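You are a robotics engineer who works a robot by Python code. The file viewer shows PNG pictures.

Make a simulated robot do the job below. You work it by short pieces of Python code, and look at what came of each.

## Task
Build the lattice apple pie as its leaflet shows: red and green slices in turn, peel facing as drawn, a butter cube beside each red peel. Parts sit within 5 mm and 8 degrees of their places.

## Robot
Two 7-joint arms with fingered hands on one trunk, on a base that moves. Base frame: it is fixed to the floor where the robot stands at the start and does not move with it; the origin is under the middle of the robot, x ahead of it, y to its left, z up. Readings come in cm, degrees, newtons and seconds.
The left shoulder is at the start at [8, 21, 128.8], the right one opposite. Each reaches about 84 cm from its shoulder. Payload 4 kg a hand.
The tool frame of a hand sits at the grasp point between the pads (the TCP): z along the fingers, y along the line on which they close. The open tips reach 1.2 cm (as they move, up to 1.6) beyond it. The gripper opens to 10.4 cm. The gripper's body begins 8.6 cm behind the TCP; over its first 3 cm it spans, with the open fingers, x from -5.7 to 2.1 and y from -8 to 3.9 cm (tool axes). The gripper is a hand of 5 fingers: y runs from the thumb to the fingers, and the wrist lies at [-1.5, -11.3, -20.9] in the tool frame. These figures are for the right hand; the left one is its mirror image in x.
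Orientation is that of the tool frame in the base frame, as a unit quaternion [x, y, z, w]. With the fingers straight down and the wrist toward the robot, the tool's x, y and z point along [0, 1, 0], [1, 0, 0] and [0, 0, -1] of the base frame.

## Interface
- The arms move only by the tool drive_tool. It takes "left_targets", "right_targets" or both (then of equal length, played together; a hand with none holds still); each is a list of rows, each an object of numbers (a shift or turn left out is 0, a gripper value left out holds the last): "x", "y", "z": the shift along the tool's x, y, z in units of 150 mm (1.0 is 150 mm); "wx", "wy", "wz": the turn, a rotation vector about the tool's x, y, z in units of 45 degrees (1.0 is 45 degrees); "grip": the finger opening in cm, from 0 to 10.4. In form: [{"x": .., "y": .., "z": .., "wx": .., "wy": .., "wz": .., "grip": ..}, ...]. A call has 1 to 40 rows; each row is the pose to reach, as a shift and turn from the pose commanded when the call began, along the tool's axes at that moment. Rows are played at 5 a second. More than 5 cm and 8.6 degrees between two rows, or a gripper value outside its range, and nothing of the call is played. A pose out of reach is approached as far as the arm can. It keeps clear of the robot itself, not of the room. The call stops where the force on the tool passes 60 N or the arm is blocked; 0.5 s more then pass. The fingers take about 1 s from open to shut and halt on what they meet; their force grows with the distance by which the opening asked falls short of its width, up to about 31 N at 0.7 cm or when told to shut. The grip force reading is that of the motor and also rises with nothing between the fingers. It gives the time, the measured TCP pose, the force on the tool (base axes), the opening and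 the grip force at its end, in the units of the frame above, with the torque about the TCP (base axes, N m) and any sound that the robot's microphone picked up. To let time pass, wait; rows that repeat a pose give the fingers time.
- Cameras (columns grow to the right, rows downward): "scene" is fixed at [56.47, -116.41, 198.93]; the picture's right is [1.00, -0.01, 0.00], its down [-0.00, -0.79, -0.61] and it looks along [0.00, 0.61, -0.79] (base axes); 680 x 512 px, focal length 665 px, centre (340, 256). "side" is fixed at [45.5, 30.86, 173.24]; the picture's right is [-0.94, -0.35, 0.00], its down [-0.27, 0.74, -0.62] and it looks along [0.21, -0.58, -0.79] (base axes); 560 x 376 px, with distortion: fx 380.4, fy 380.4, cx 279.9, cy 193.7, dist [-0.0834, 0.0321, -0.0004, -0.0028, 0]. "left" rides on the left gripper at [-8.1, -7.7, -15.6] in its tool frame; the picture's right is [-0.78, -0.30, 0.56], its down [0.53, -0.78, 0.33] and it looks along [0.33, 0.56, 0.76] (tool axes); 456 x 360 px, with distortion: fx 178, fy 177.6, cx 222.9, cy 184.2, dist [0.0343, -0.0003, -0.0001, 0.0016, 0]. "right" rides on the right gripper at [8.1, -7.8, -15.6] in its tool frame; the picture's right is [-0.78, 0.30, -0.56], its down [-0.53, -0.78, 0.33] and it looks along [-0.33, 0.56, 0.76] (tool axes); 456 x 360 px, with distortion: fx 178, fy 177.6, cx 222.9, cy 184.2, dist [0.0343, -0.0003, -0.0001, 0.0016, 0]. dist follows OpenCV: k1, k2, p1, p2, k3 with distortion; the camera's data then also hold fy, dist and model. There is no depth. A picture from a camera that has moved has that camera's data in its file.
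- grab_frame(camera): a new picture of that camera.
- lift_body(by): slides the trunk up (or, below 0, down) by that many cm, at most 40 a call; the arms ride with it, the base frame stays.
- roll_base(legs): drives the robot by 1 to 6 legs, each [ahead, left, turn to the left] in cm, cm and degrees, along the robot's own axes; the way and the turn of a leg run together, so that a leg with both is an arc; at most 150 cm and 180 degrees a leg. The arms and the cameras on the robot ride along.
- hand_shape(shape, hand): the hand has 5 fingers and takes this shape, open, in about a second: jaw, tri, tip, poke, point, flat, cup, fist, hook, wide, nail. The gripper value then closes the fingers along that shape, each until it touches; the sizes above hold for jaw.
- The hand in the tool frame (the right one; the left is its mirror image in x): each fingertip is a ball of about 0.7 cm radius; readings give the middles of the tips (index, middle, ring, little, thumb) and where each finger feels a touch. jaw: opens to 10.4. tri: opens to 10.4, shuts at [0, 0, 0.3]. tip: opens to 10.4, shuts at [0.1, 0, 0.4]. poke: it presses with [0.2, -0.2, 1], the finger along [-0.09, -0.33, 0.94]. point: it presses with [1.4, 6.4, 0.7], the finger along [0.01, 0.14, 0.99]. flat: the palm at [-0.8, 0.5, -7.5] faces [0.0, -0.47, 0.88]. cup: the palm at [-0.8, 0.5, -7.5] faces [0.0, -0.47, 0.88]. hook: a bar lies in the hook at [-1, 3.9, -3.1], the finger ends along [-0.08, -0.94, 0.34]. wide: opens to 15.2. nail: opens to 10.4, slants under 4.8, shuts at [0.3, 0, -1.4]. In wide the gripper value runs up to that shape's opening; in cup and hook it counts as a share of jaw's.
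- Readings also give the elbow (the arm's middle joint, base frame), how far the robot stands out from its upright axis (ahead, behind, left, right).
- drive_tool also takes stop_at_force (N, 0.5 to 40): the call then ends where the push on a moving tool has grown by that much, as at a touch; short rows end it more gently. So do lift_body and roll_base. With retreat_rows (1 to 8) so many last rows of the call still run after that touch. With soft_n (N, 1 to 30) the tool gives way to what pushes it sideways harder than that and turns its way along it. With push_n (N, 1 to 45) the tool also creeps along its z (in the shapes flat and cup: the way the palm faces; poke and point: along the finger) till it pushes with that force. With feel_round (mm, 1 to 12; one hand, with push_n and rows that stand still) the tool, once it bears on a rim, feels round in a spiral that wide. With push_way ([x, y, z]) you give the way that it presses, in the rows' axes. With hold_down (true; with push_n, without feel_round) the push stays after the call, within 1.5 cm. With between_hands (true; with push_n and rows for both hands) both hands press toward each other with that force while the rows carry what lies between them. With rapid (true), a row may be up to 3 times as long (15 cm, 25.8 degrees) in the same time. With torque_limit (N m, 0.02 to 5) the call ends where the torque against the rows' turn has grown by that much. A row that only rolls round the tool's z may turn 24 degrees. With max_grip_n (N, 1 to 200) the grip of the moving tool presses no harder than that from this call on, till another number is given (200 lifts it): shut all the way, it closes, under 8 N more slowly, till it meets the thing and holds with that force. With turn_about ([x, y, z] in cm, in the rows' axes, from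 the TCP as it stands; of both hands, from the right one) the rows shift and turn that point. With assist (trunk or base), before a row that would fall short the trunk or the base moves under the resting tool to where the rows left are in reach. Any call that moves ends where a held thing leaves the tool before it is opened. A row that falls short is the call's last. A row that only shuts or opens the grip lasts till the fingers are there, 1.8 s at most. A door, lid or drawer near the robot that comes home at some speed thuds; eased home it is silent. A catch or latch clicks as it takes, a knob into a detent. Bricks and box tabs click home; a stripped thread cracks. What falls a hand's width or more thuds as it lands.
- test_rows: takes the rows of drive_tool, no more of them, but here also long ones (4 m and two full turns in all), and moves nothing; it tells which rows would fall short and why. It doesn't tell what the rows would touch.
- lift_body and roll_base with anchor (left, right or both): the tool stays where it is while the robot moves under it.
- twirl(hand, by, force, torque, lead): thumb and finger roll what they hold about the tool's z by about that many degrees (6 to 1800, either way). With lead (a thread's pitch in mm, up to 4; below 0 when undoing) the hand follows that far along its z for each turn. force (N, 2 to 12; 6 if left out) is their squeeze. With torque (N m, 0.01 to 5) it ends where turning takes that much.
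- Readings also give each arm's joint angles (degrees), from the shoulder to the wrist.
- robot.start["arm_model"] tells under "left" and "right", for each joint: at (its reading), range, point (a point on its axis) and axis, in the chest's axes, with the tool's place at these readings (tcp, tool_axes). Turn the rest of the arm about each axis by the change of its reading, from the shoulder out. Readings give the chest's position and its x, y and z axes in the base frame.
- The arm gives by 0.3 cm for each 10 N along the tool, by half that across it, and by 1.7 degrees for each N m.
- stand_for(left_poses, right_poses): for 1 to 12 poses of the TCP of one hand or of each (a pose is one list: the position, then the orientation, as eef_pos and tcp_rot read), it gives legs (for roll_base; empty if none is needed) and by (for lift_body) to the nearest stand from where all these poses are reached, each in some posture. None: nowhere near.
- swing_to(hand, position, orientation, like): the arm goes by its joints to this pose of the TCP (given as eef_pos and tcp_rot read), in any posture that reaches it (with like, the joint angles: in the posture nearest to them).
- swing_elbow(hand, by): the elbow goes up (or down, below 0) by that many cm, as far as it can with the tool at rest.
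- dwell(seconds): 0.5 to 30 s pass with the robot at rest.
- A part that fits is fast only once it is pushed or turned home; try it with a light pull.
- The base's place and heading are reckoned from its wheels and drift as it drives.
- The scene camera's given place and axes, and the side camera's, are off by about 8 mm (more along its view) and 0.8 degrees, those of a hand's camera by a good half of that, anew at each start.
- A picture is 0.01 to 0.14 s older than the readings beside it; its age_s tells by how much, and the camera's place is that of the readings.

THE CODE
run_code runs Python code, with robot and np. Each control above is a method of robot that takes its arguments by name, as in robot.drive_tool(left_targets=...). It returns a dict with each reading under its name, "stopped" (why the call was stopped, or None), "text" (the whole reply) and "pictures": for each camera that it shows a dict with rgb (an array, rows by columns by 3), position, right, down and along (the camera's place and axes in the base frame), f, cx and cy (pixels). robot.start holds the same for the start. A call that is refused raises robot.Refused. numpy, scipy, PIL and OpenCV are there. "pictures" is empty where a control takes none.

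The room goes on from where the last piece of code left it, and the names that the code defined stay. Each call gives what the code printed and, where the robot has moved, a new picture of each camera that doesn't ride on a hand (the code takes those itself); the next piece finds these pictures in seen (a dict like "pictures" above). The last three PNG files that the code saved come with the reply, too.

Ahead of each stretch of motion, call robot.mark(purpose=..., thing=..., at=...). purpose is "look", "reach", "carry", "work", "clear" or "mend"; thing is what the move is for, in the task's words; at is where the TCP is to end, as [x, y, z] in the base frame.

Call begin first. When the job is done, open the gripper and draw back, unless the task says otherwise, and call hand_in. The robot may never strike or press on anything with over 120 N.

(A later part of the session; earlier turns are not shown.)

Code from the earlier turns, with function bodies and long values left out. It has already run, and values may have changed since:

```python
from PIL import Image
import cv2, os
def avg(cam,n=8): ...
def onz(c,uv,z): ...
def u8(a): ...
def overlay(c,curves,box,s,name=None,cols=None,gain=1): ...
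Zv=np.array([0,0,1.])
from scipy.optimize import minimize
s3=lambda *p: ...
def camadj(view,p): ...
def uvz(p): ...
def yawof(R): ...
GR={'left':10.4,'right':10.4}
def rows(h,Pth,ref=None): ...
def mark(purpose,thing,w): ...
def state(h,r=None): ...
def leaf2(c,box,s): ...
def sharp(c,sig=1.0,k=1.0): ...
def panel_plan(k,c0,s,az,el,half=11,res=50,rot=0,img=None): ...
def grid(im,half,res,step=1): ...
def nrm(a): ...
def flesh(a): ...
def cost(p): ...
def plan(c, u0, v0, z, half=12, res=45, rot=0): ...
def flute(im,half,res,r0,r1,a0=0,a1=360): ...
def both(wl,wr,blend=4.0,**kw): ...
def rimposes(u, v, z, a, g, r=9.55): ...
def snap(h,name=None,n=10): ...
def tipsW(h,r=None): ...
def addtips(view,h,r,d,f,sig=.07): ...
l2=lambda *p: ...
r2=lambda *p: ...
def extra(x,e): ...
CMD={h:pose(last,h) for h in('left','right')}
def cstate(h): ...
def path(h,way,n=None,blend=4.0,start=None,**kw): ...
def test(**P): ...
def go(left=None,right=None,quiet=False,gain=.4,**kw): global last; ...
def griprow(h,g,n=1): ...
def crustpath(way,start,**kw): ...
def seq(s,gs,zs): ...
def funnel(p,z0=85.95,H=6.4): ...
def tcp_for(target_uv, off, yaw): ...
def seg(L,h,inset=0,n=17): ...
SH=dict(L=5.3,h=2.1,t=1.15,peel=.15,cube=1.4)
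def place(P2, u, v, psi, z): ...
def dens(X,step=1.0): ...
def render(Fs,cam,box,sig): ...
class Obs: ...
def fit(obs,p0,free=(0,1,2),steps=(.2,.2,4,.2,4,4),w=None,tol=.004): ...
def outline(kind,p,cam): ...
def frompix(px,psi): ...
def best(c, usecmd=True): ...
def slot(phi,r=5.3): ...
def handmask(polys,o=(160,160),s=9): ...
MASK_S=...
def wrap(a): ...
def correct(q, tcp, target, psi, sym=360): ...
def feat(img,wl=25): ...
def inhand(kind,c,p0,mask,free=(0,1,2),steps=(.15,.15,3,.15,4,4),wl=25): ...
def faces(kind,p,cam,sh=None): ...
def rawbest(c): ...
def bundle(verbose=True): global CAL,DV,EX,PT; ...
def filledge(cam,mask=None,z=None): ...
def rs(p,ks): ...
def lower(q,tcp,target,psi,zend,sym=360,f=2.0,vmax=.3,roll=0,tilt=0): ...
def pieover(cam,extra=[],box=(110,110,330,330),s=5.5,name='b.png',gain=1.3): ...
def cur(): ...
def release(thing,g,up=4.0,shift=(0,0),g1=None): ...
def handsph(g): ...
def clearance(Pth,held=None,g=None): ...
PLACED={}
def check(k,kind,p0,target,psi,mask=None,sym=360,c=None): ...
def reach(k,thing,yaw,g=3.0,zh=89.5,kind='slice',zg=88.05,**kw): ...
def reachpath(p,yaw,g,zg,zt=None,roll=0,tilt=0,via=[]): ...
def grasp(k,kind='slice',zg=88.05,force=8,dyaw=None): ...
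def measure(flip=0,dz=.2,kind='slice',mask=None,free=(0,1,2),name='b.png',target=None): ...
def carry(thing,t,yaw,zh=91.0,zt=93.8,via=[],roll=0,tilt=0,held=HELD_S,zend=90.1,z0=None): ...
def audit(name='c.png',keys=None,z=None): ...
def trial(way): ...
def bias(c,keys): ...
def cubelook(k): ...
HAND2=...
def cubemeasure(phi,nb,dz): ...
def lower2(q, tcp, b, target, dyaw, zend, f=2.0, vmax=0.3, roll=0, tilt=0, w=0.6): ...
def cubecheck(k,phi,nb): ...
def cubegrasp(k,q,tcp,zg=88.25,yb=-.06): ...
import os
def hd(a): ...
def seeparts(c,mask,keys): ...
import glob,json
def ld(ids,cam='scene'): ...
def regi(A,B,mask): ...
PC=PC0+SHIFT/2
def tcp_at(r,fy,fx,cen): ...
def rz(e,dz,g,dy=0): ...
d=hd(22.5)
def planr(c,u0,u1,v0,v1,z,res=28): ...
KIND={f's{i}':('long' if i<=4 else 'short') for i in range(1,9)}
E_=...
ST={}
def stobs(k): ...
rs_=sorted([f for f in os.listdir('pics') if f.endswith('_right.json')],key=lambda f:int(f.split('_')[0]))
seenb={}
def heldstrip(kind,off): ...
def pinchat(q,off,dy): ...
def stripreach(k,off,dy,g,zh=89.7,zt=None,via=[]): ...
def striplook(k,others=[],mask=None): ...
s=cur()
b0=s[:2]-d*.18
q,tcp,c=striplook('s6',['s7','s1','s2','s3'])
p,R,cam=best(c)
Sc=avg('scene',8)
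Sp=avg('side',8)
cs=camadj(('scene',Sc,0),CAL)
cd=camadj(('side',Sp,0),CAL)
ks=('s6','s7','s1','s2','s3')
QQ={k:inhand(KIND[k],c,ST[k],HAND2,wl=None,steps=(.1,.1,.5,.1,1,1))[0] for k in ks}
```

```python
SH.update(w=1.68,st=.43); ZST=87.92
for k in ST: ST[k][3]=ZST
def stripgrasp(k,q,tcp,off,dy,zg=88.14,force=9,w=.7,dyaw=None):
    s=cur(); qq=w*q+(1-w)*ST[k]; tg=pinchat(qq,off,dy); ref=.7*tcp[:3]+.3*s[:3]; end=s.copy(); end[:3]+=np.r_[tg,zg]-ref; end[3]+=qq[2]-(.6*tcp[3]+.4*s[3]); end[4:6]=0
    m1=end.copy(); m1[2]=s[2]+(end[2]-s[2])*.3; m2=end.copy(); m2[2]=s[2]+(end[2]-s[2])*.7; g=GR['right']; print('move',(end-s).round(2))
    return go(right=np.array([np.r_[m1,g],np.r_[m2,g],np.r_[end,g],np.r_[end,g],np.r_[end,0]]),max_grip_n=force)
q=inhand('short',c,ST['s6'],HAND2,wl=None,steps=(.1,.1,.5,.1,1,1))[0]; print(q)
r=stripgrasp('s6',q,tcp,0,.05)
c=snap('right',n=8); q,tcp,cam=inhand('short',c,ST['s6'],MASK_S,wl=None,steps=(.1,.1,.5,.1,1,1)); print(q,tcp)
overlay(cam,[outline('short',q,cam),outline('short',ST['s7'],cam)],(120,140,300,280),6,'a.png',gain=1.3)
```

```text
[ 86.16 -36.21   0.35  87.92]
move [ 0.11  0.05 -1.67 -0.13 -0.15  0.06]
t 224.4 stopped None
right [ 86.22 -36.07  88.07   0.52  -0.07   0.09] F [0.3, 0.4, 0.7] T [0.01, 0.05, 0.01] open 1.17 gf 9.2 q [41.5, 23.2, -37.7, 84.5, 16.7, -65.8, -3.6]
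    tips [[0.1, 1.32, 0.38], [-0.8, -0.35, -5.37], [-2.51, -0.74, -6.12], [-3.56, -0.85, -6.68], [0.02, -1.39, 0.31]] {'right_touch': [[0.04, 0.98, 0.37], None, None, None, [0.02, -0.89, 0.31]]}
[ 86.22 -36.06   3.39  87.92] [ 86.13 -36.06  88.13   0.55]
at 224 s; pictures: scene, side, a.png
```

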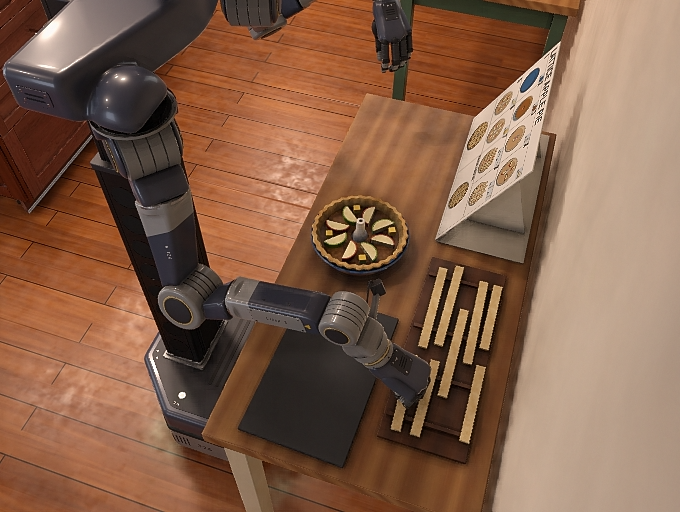

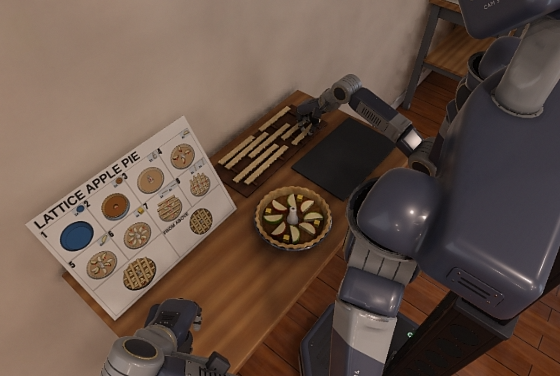

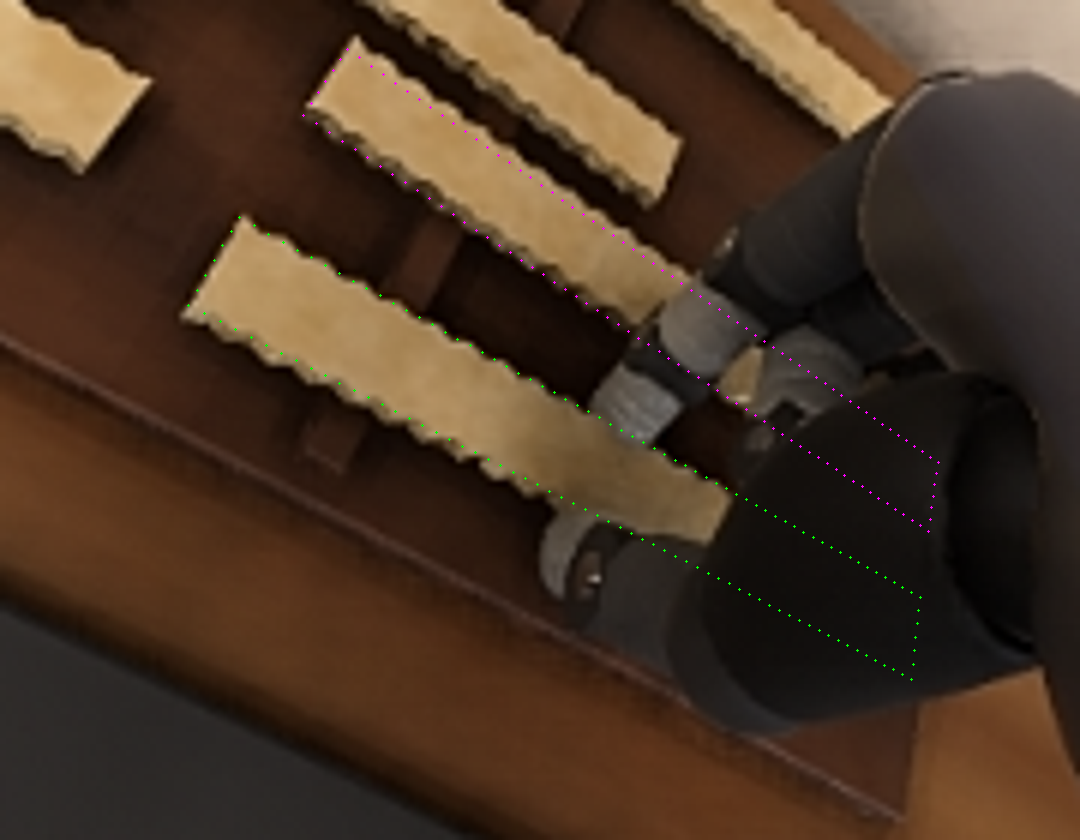

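```python
p,R,cam=best(c)
def totool(px,x0):
    o_=cam['position']; d_=onz(cam,np.array(px,float),80.)-o_; o_=R.T@(o_-p); d_=R.T@d_; t_=(x0-o_[0])/d_[0]; return o_+t_*d_
for nm,px,xs in(('DIP bolt',(637,338),(.6,.9)),('PIP bolt',(728,245),(.9,1.3)),('thumb bolt',(592,578),(.8,1.1))):
    for x0 in xs: print(nm,totool((120+px[0]/6,140+px[1]/6),x0).round(2))
def ball(cn,r_):
    X=p+R@np.array(cn); v=X-cam['position']; v/=np.linalg.norm(v); a=np.cross(v,Zv); a/=np.linalg.norm(a); b_=np.cross(v,a); t_=np.linspace(0,2*np.pi,30)[:,None]; return X+r_*(np.cos(t_)*a+np.sin(t_)*b_)
overlay(cam,[ball([.1,1.32,.38],.6),ball([.02,-1.39,.31],.75)],(195,165,265,255),12,'a.png',gain=1.7)
Sc=avg('scene',8); Sp=avg('side',8); cs=camadj(('scene',Sc,0),CAL); cd=camadj(('side',Sp,0),CAL)
for k in('s7','s3','s1'): print(k,inhand(KIND[k],c,ST[k],MASK_S,wl=None,steps=(.1,.1,.5,.1,1,1))[0]-ST[k])
Image.fromarray(np.hstack([cv2.resize(u8(Sc['rgbf'][350:440,370:460]*1.6),None,fx=7,fy=7,interpolation=cv2.INTER_CUBIC),cv2.resize(u8(Sp['rgbf'][85:145,280:340]*2.2),None,fx=10.5,fy=10.5,interpolation=cv2.INTER_CUBIC)])).save('b.png')
```

```text
Traceback (most recent call last):
  File "code112", line 5, in <module>
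    for x0 in xs: print(nm,totool((120+px[0]/6,140+px[1]/6),x0).round(2))
                           ~~~~~~^^^^^^^^^^^^^^^^^^^^^^^^^^^^^^
  File "code112", line 3, in totool
    o_=cam['position']; d_=onz(cam,np.array(px,float),80.)-o_; o_=R.T@(o_-p); d_=R.T@d_; t_=(x0-o_[0])/d_[0]; return o_+t_*d_
                                                                                 ~~~^~~
ValueError: matmul: Input operand 1 has a mismatch in its core dimension 0, with gufunc signature (n?,k),(k,m?)->(n?,m?) (size 1 is different from 3)
at 224 s; pictures: none, as the robot has not moved
```

```python
def totool(px,x0):
    o_=cam['position']; d_=np.ravel(onz(cam,np.array(px,float),80.))-o_; o_=R.T@(o_-p); d_=R.T@d_; t_=(x0-o_[0])/d_[0]; return o_+t_*d_
for nm,px,xs in(('DIP bolt',(637,338),(.6,.9)),('PIP bolt',(728,245),(.9,1.3)),('thumb bolt',(592,578),(.8,1.1))):
    for x0 in xs: print(nm,totool((120+px[0]/6,140+px[1]/6),x0).round(2))
def ball(cn,r_):
    X=p+R@np.array(cn); v=X-cam['position']; v/=np.linalg.norm(v); a=np.cross(v,Zv); a/=np.linalg.norm(a); b_=np.cross(v,a); t_=np.linspace(0,2*np.pi,30)[:,None]; return X+r_*(np.cos(t_)*a+np.sin(t_)*b_)
overlay(cam,[ball([.1,1.32,.38],.6),ball([.02,-1.39,.31],.75)],(195,165,265,255),12,'a.png',gain=1.7)
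Sc=avg('scene',8); Sp=avg('side',8); cs=camadj(('scene',Sc,0),CAL); cd=camadj(('side',Sp,0),CAL)
for k in('s7','s3','s1'): print(k,inhand(KIND[k],c,ST[k],MASK_S,wl=None,steps=(.1,.1,.5,.1,1,1))[0]-ST[k])
Image.fromarray(np.hstack([cv2.resize(u8(Sc['rgbf'][350:440,370:460]*1.6),None,fx=7,fy=7,interpolation=cv2.INTER_CUBIC),cv2.resize(u8(Sp['rgbf'][85:145,280:340]*2.2),None,fx=10.5,fy=10.5,interpolation=cv2.INTER_CUBIC)])).save('b.png')
```

```text
DIP bolt [ 0.6   2.65 -0.  ]
DIP bolt [ 0.9   2.25 -0.6 ]
PIP bolt [ 0.9   3.49 -2.74]
PIP bolt [ 1.3   2.89 -3.42]
thumb bolt [ 0.8  -2.46 -1.63]
thumb bolt [ 1.1  -2.67 -2.18]
s7 [ 0.26  0.06 -0.11  0.  ]
s3 [-0.05  0.12  0.25  0.  ]
s1 [-0.08  0.07  0.24  0.  ]
at 224 s; pictures: a.png, b.png
```

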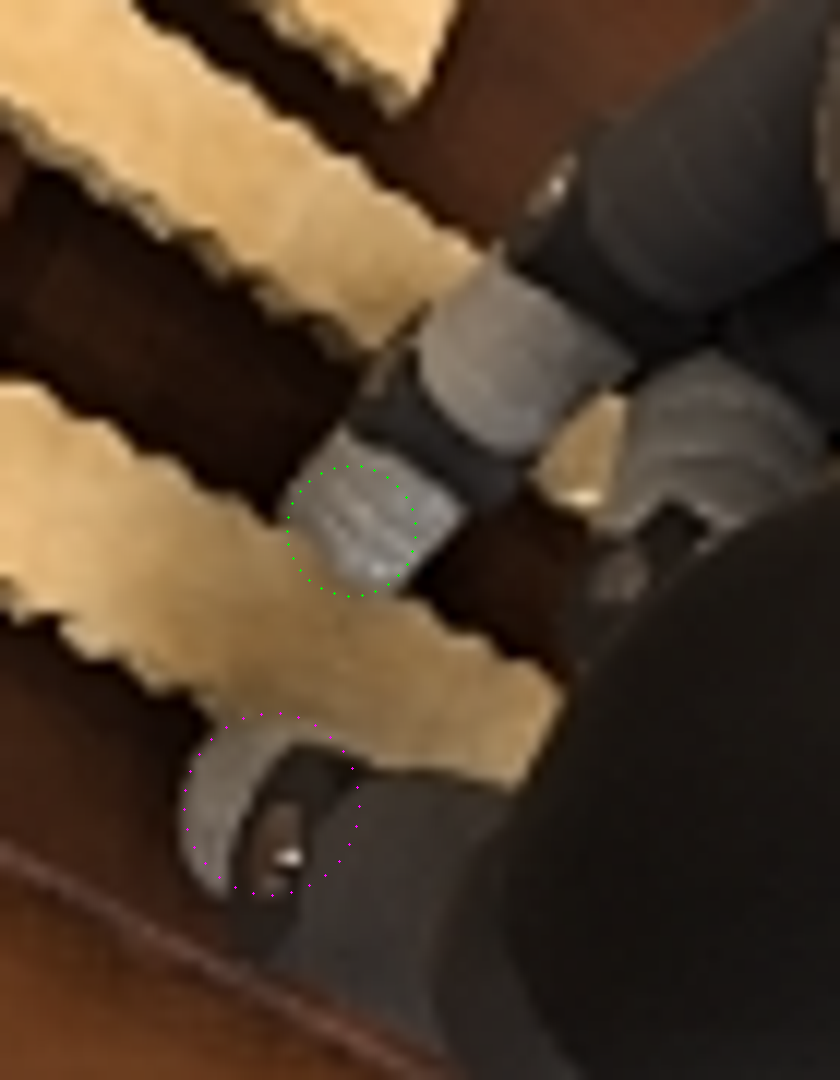

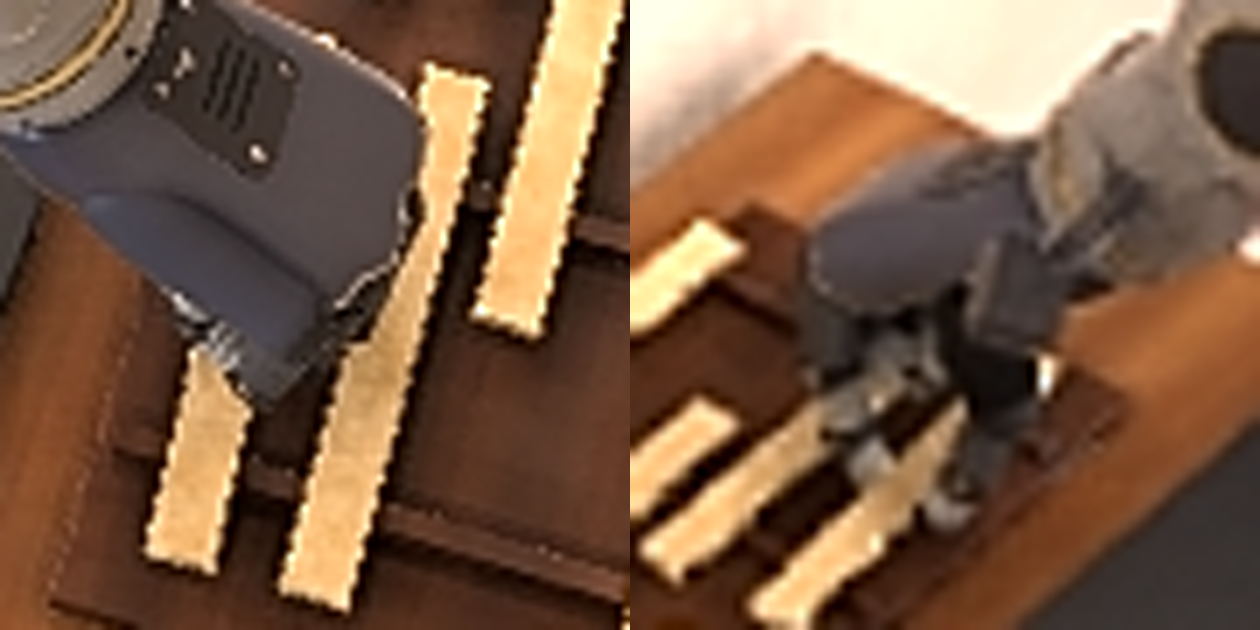

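```python
ST['s7'][0]+=.32
def handsph(g):
    y=g/2+.72
    return np.array([[0,y,.4,.65],[.1,y+.5,-.05,.65],[.2,y+1.0,-.5,.68],[.3,y*.8+1.7,-1.7,.75],[.5,y*.6+2.5,-3.0,.85],[1,2.5,-8,1.3],[0,-y,.3,.75],[0,-y-.5,-.7,.8],[0,-y-1,-1.7,.9],[.3,-y*.5-3,-5,1.6],
      [-.8,-.4,-4.7,.7],[-1,.9,-3.5,.75],[-1.1,3.2,-3.7,.9],[-2.5,-.7,-5.6,.7],[-2.6,.5,-4.3,.75],[-2.8,2.7,-4.2,.85],[-3.65,-.9,-6.2,.65],[-3.9,.1,-5.1,.7],[-4.3,1.9,-5,.8]])
def relpose(q,tcp): d_=q[:2]-tcp[:2]; return np.r_[d_@hd(tcp[3]+90),d_@hd(tcp[3]),q[2]-tcp[3],tcp[2]-q[3]]
def handfor(rel,tg,psi): yaw=psi-rel[2]; return np.array(tg)-rel[0]*hd(yaw+90)-rel[1]*hd(yaw),yaw
REL=relpose(q,tcp); print(REL)
TG=PC+[6.6,0]; t,yaw=handfor(REL,TG,0)
carry('pastry strip',t,yaw,zt=94.2,z0=93.5,zh=92.2,held=heldstrip('short',0),zend=91.1)
def stripmeasure(k,rel,nb,mask=None,z=None,box=(90,110,330,330),fixed=True):
    c=snap('right',n=8); p,R,cam=best(c); tcp=np.r_[uvz(p),yawof(R)]; kind=KIND[k]; mask=MASK_S if mask is None else mask
    q0=np.r_[tcp[:2]+rel[0]*hd(tcp[3]+90)+rel[1]*hd(tcp[3]),tcp[3]+rel[2],z or tcp[2]-rel[3]]
    q=inhand(kind,c,q0,mask,wl=None,steps=(.1,.1,.6,.1,1,1))[0]; r_=relpose(q,tcp); print('strip',q,'tcp',tcp,'cmd',cur(),'rel',r_)
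    b=bias(c,nb) if nb else np.zeros(2)
    overlay(cam,[outline(kind,q,cam)]+[outline('slice',PLACED[j][1],cam) for j in nb],box,5,'b.png',gain=1.2)
    return q,tcp,b,c
q,tcp,b,c=stripmeasure('s6',REL,['R2','G4','G1'])
```

```text
[0.   0.08 2.84 0.21]
rows 13 clearance [2.22 0.9 ]
t 227.5 stopped None
right [74.31 -4.54 92.19 -3.1   0.35  0.1 ] F [0.6, 0.0, -0.5] T [-0.03, 0.0, 0.0] open 1.07 gf 9.2 q [-2.5, 24.8, -54.3, 96.8, -11.5, -92.5, 58.3]
    tips [[-0.06, 1.46, 0.54], [-0.78, -0.23, -5.86], [-2.56, -0.41, -6.41], [-3.75, -0.64, -6.95], [0.18, -1.41, 0.22]] {'right_touch': [[0.11, 0.96, 0.36], None, None, None, [0.12, -0.87, 0.29]]}
strip [74.26 -4.52 -6.73 92.02] tcp [74.2  -4.53 92.23 -3.12] cmd [74.14 -4.6  92.2  -2.94  0.14  0.04] rel [ 0.01  0.06 -3.61  0.21]
bias mm [[-0.3, 1.0], [0.1, 0.5], [-0.1, 0.8]]
at 227 s; pictures: scene, side, b.png
```

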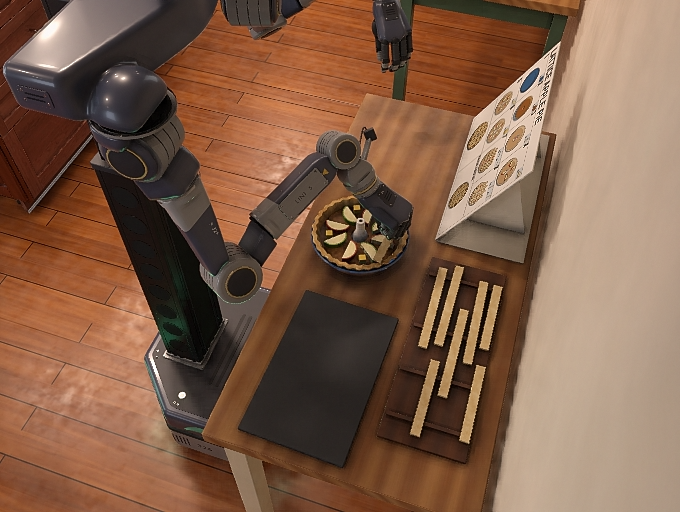

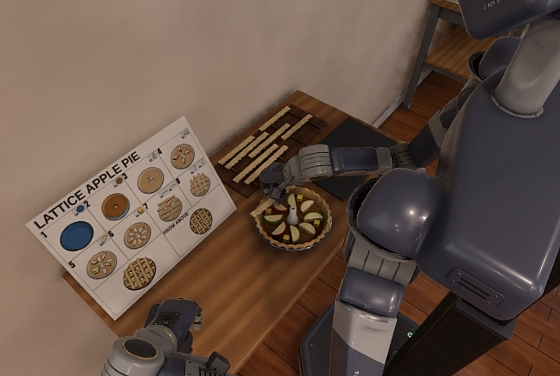

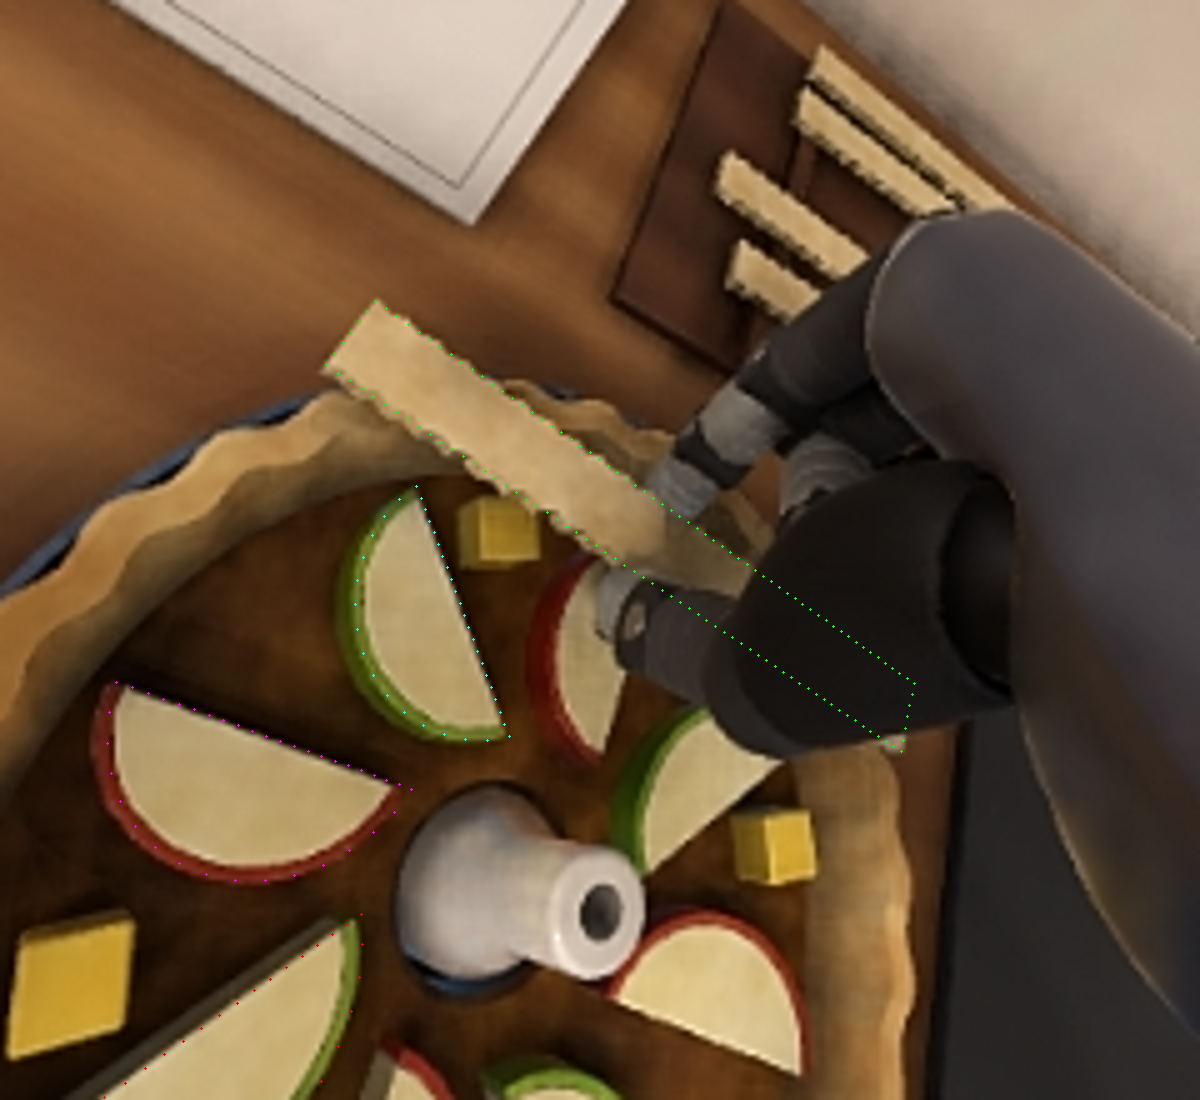

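```python
s=cur(); t,yaw=handfor([0,.05,-1.2],TG,0); here=s[:2]+.5*(tcp[:2]-b-s[:2]); e=s[:2]+t-here
Pth=np.array([[*(s[:2]+(e-s[:2])*a),z,s[3]+(yaw-s[3])*a,0,0,0] for a,z in((.5,91.95),(1,91.65),(1,91.4))])
r=go(right=Pth,max_grip_n=4)
q,tcp,b,c=stripmeasure('s6',[0,.05,-2,.21],['R2','G4','G1']); print('error',(q[:2]-b-TG).round(2),q[2])
```

```text
t 228.6 stopped None
right [74.04 -4.64 91.38  1.09 -0.    0.  ] F [0.6, 0.3, -1.0] T [0.01, -0.03, 0.02] open 1.09 gf 3.9 q [0.2, 22.4, -55.5, 97.4, -11.6, -88.3, 53.9]
    tips [[-0.06, 1.46, 0.54], [-0.85, -0.26, -5.7], [-2.57, -0.45, -6.39], [-3.62, -0.63, -6.9], [-0.01, -1.49, 0.33]] {'right_touch': [[-0.01, 0.85, 0.42], None, None, None, [-0.01, -0.9, 0.32]]}
strip [74.05 -4.6  -0.04 91.18] tcp [74.02 -4.56 91.39  1.11] cmd [74.03 -4.64 91.39  1.16 -0.    0.  ] rel [-0.05  0.03 -1.15  0.21]
bias mm [[-0.2, 0.7], [0.3, 0.2], [-0.2, 0.5]]
error [-0.05 -0.01] -0.0393526794813491
at 229 s; pictures: scene, side, b.png
```

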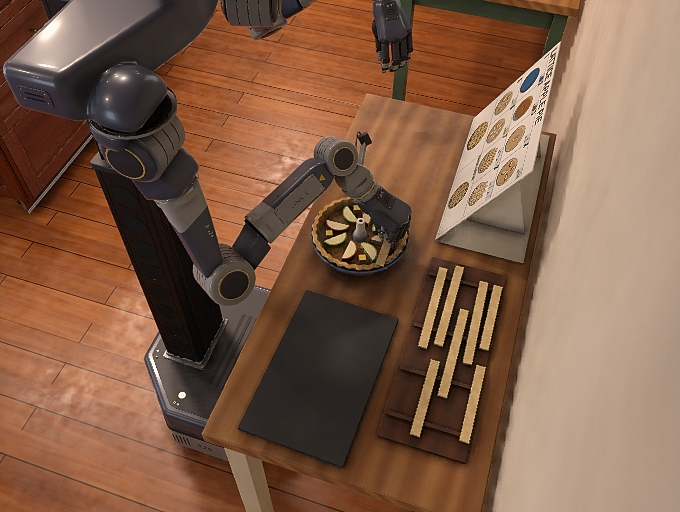

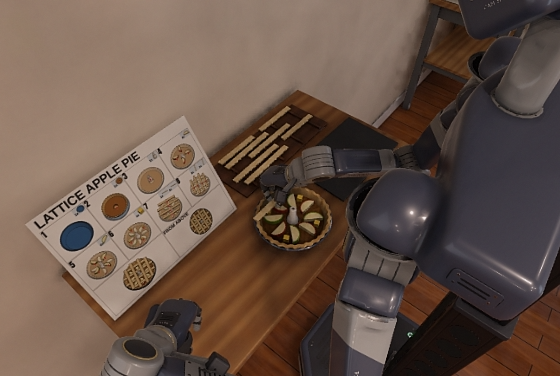

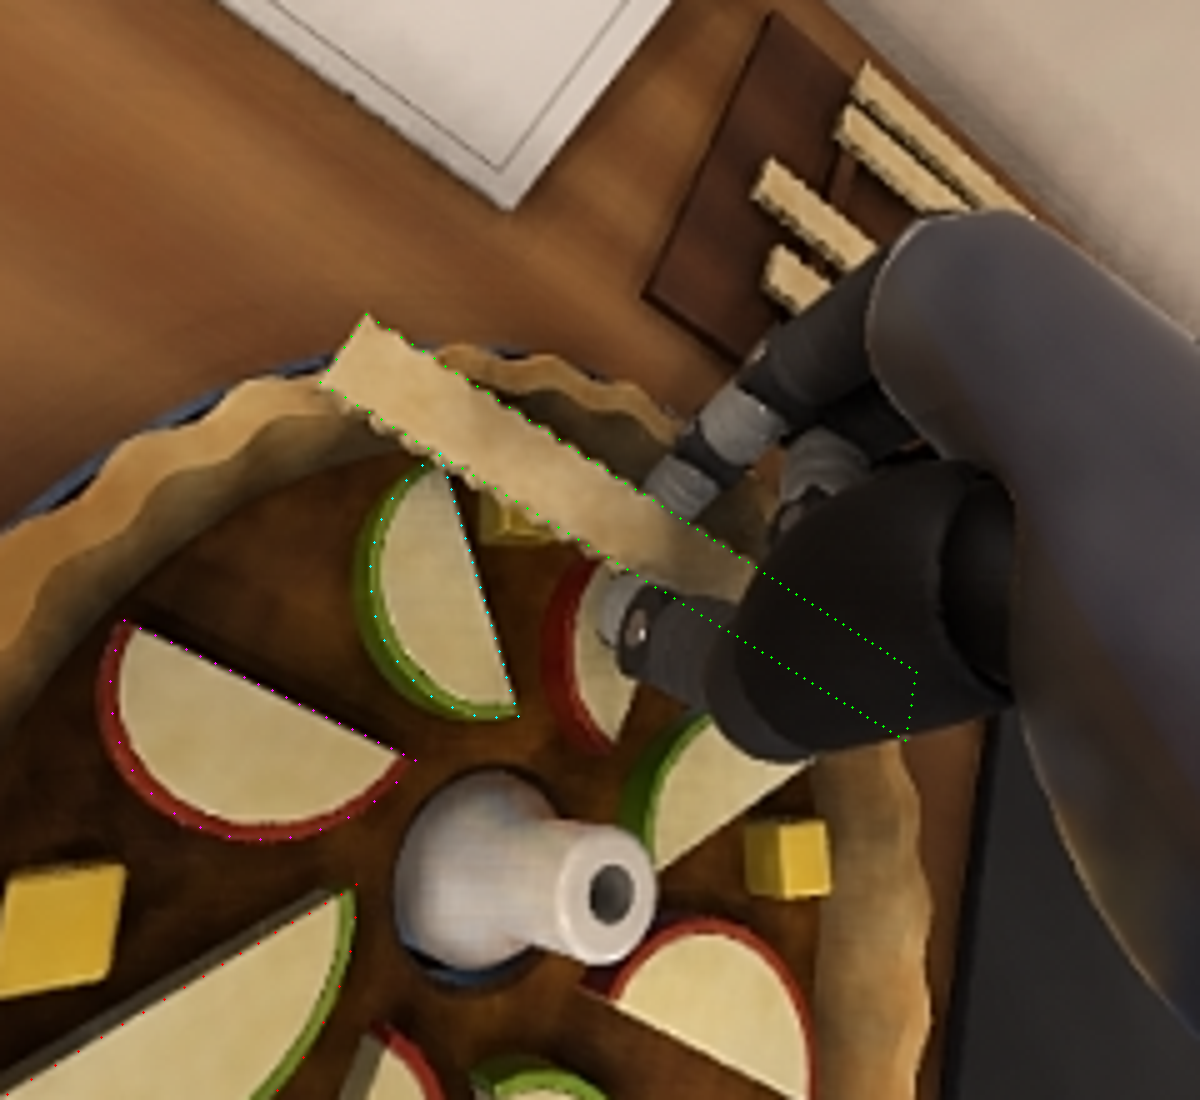

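```python
s=cur(); e=s[:2]+[.03,0]
Pth=np.array([[*e,z,s[3]-.3,0,0,0] for z in(91.2,91.05,90.92,90.92,90.92)])
r=go(right=Pth,stop_at_force=2.2)
q,tcp,b,c=stripmeasure('s6',[0,.05,-1,.21],['R2','G4','G1']); print('error',(q[:2]-b-TG).round(2),q[2])
Sc=avg('scene',6); Sp=avg('side',6); cs=camadj(('scene',Sc,0),CAL); cd=camadj(('side',Sp,0),CAL)
Image.fromarray(np.hstack([u8(plan(cs,*PC,90.93,11.5,30)*1.2),u8(plan(cd,*PC,90.93,11.5,30)*1.6)])).save('c.png')
```

```text
t 229.6 stopped stopped in row 3 (right hand): the force on the tool changed by as much as was asked; the commanded pose now lies on the row's line, as far along as the tool got
right [74.04 -4.56 91.31  1.09 -0.    0.  ] F [0.6, -1.1, 1.1] T [0.03, 0.01, 0.02] open 1.14 gf 4.0 q [-0.1, 22.4, -55.5, 97.1, -11.7, -88.0, 54.1]
    tips [[0.01, 1.39, 0.34], [-0.82, -0.3, -5.49], [-2.46, -0.5, -6.31], [-3.71, -0.66, -6.91], [0.13, -1.51, 0.28]] {'right_touch': [[-0.05, 0.92, 0.43], None, None, None, [-0.09, -0.92, 0.34]]}
strip [74.16 -4.51 -0.12 91.09] tcp [74.08 -4.51 91.3   1.13] cmd [74.04 -4.56 91.31  1.09 -0.    0.  ] rel [ 0.01  0.08 -1.26  0.21]
bias mm [[0.0, 0.1], [0.6, -0.5], [-0.1, -0.2]]
error [0.05 0.15] -0.1246721453274089
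at 230 s; pictures: scene, side, b.png, c.png
```

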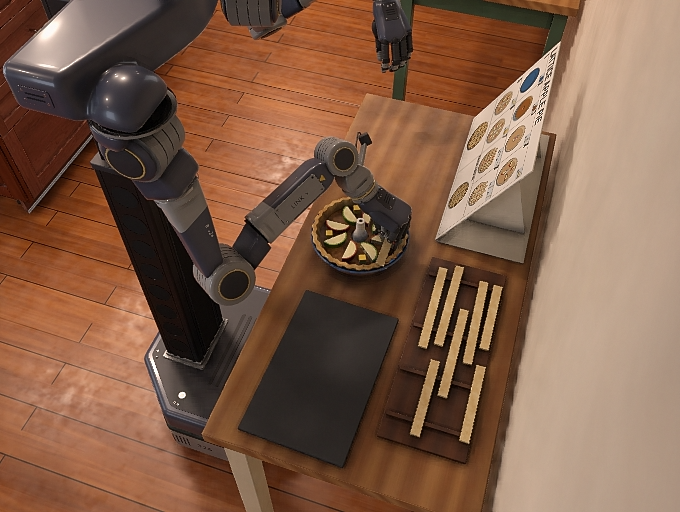

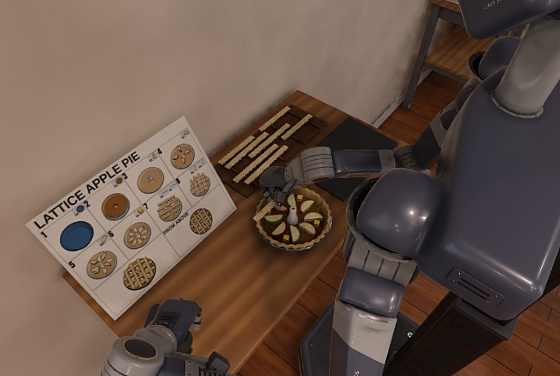

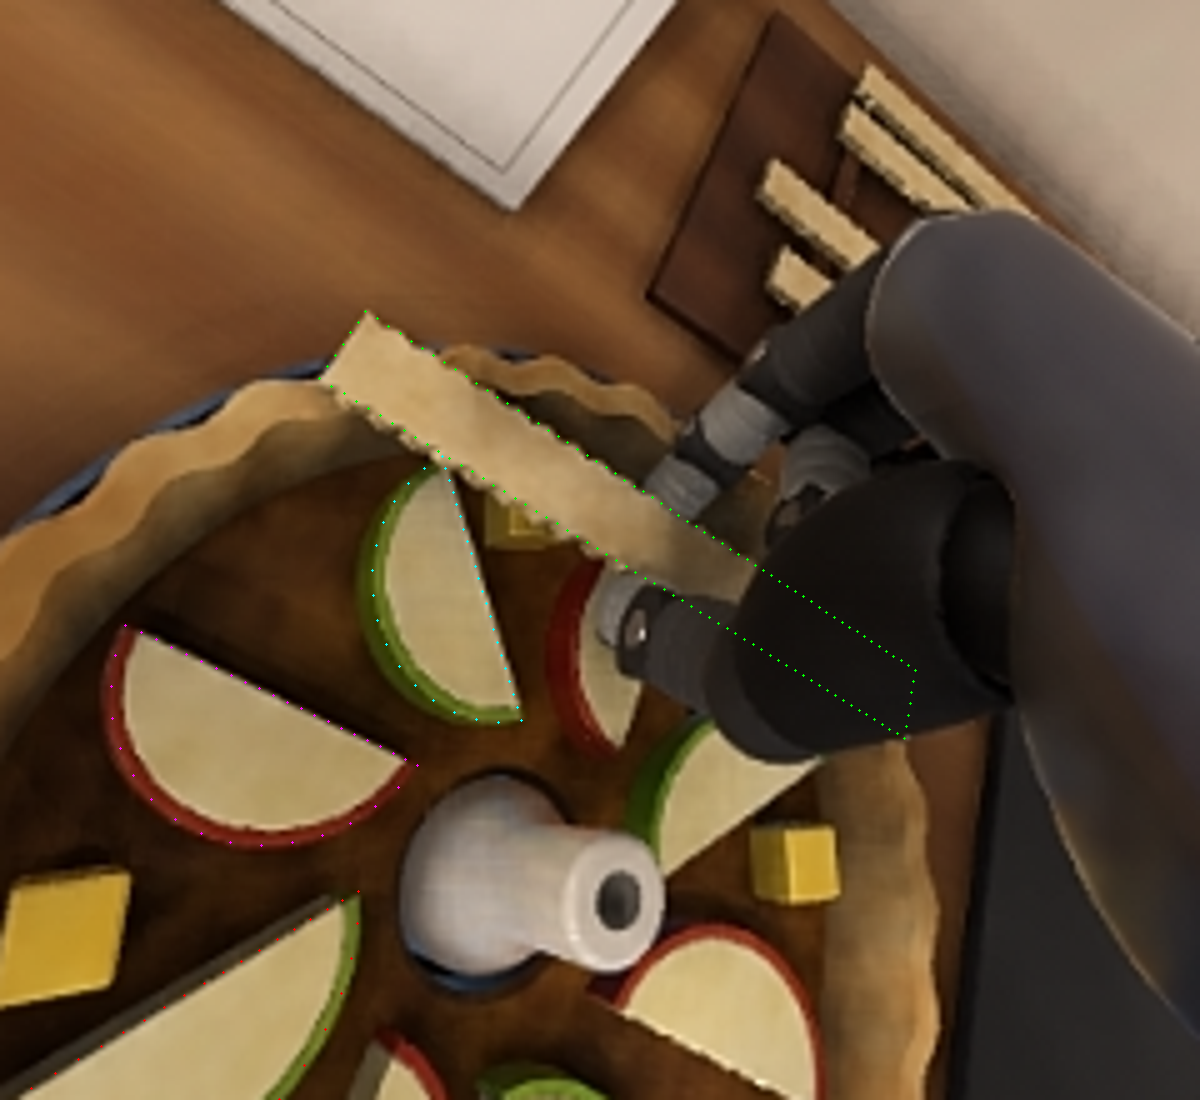

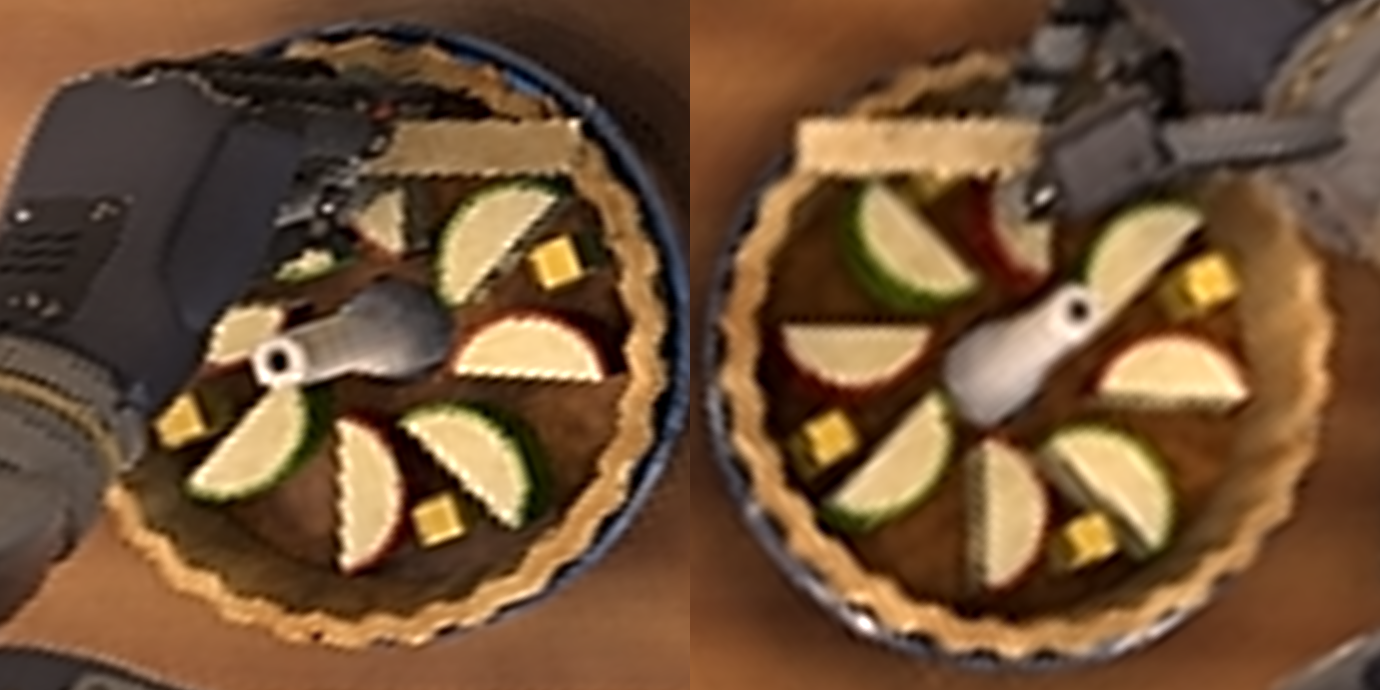

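```python
def striprelease(shift=(0,0),dz=-.08,dyaw=0,g=2.05,up=4.0):
    s=cur(); e=s.copy(); e[:2]+=shift; e[2]+=dz; e[3]+=dyaw; e[4:6]=0
    mark('clear','pastry strip',[e[0],e[1],e[2]+up])
    return go(right=np.array([rz(e,0,0),rz(e,0,g),rz(e,.2,g),rz(e,.8,g),rz(e,1.9,g),rz(e,up*.75+.3,g),rz(e,up,g)]))
SP={}
def stripcheck(k,tg,psi,z,nb,box=(90,110,330,330),mask=None):
    c=snap('right',n=8); kind=KIND[k]; q0=np.r_[tg,psi,z]
    q,tcp,cam=inhand(kind,c,q0,HAND2 if mask is None else mask,wl=None,steps=(.1,.1,.6,.1,1,1)); b=bias(c,nb) if nb else np.zeros(2)
    print(k,'error mm',((q[:2]-b-tg)*10).round(1),'deg',round(q[2]-psi,1)); q1=q.copy(); q1[:2]-=b; SP[k]=(kind,q1,q0)
    overlay(cam,[outline(kind,q,cam)]+[outline(SP[j][0],SP[j][1],cam) for j in SP if j!=k],box,5,'b.png',gain=1.2); return c
r=striprelease(shift=(-.02,-.1))
c=stripcheck('s6',TG,0,91.0,['R2','G1','R1'])
```

```text
t 232.9 stopped None
right [73.9  -4.8  95.08  1.09 -0.    0.  ] F [0.1, 0.5, -0.5] T [0.05, 0.01, -0.01] open 2.24 gf 0.0 q [-2.0, 26.3, -53.2, 101.4, -8.9, -95.1, 52.7]
    tips [[-0.01, 1.93, 0.35], [-0.9, -0.36, -4.64], [-2.5, -0.74, -5.48], [-3.57, -0.82, -6.17], [-0.05, -1.81, 0.27]] {}
bias mm [[-0.3, 0.2], [-0.0, -0.0], [-0.1, 0.6]]
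s6 error mm [-0.4 -0.6] deg -0.3
at 233 s; pictures: scene, side, b.png
```

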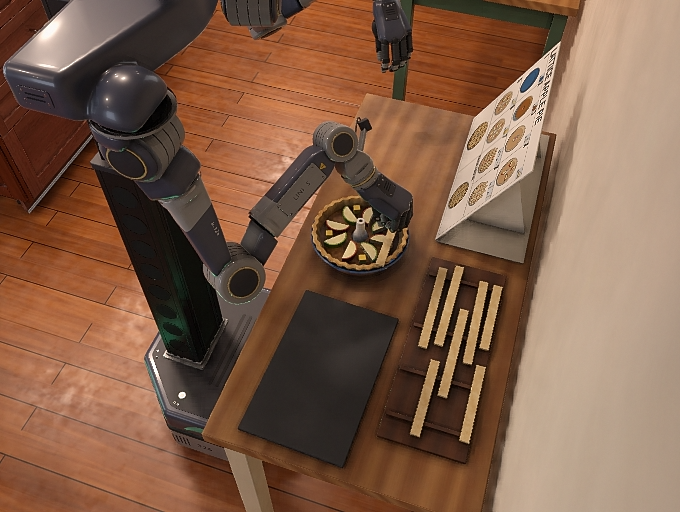

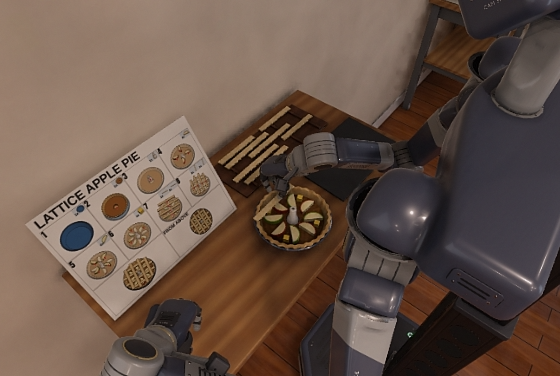

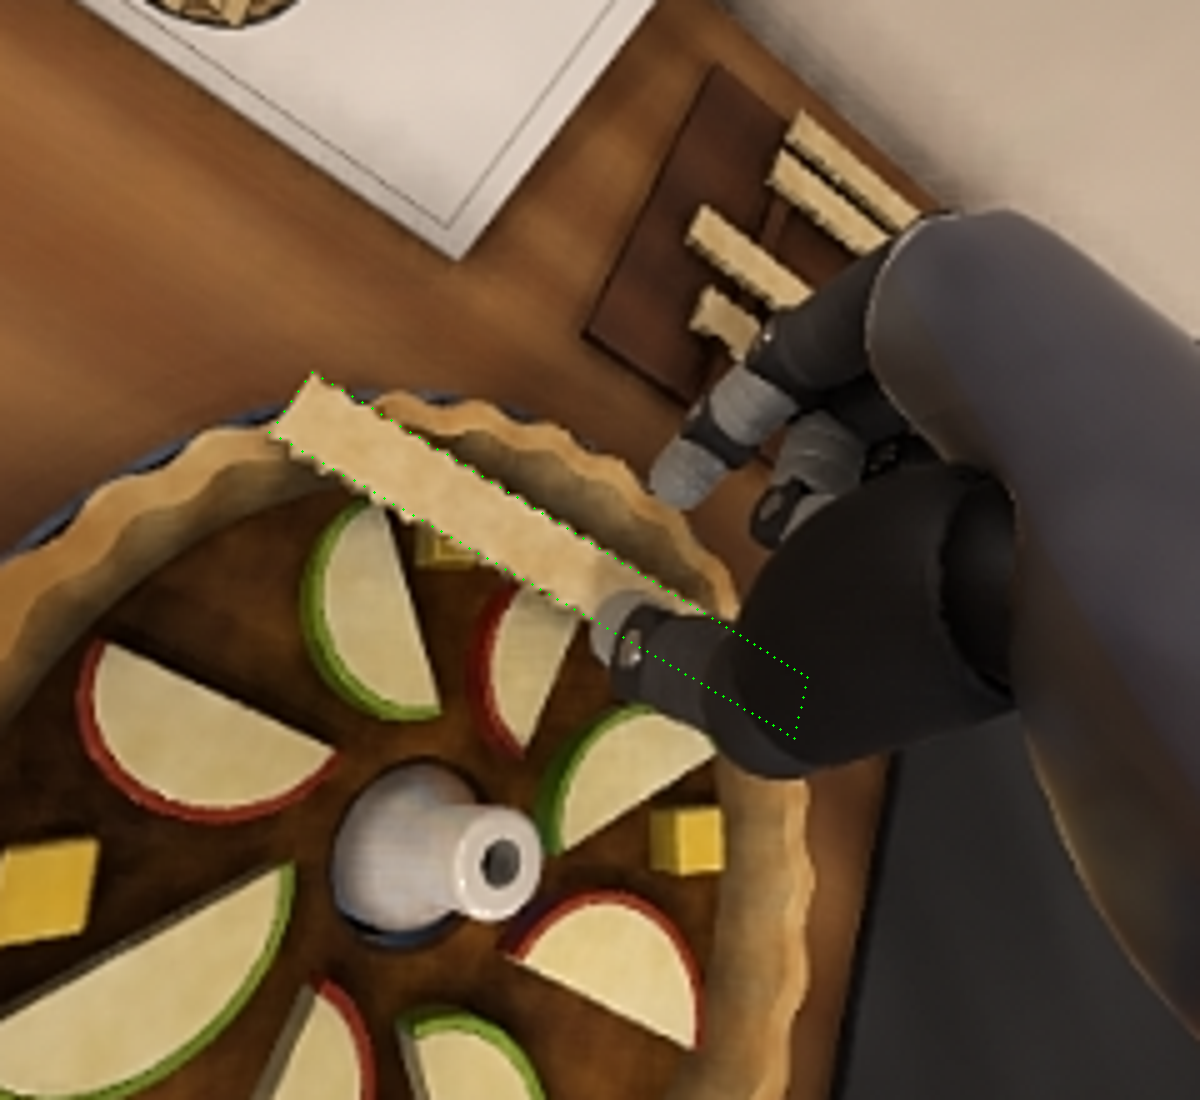

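```python
stripreach('s7',.3,.05,2.3)
q,tcp,c=striplook('s7',['s1','s2','s3'])
Sc=avg('scene',8); Sp=avg('side',8); cs=camadj(('scene',Sc,0),CAL); cd=camadj(('side',Sp,0),CAL)
kind,q6,_=SP['s6']; print(fit([Obs(kind,q6,cs,'scene',pad=1),Obs(kind,q6,cd,'side',pad=1)],q6,free=(0,1,2,3),steps=(.1,.1,.5,.1,1,1))-SP['s6'][2])
```

```text
rows 12 clearance [3.94 3.18]
t 236.0 stopped None
right [ 90.23 -36.39  89.59   0.36  -0.12  -0.23] F [0.3, 0.9, -0.2] T [0.0, 0.02, 0.0] open 2.33 gf 0.0 q [37.0, 31.8, -37.4, 76.9, 19.1, -65.2, -0.1]
    tips [[-0.01, 1.93, 0.35], [-0.9, -0.36, -4.64], [-2.5, -0.74, -5.48], [-3.57, -0.82, -6.17], [0.06, -1.9, 0.29]] {}
seen [array([ 90.02, -35.98,   0.17,  87.92]), array([ 90.05, -35.97,   0.47,  87.92])] known [ 90.1  -35.95   0.45  87.92] tcp [ 90.18 -36.4   89.63   0.39]
[-0.07 -0.08  0.38  0.15]
at 236 s; pictures: scene, side, a.png
```

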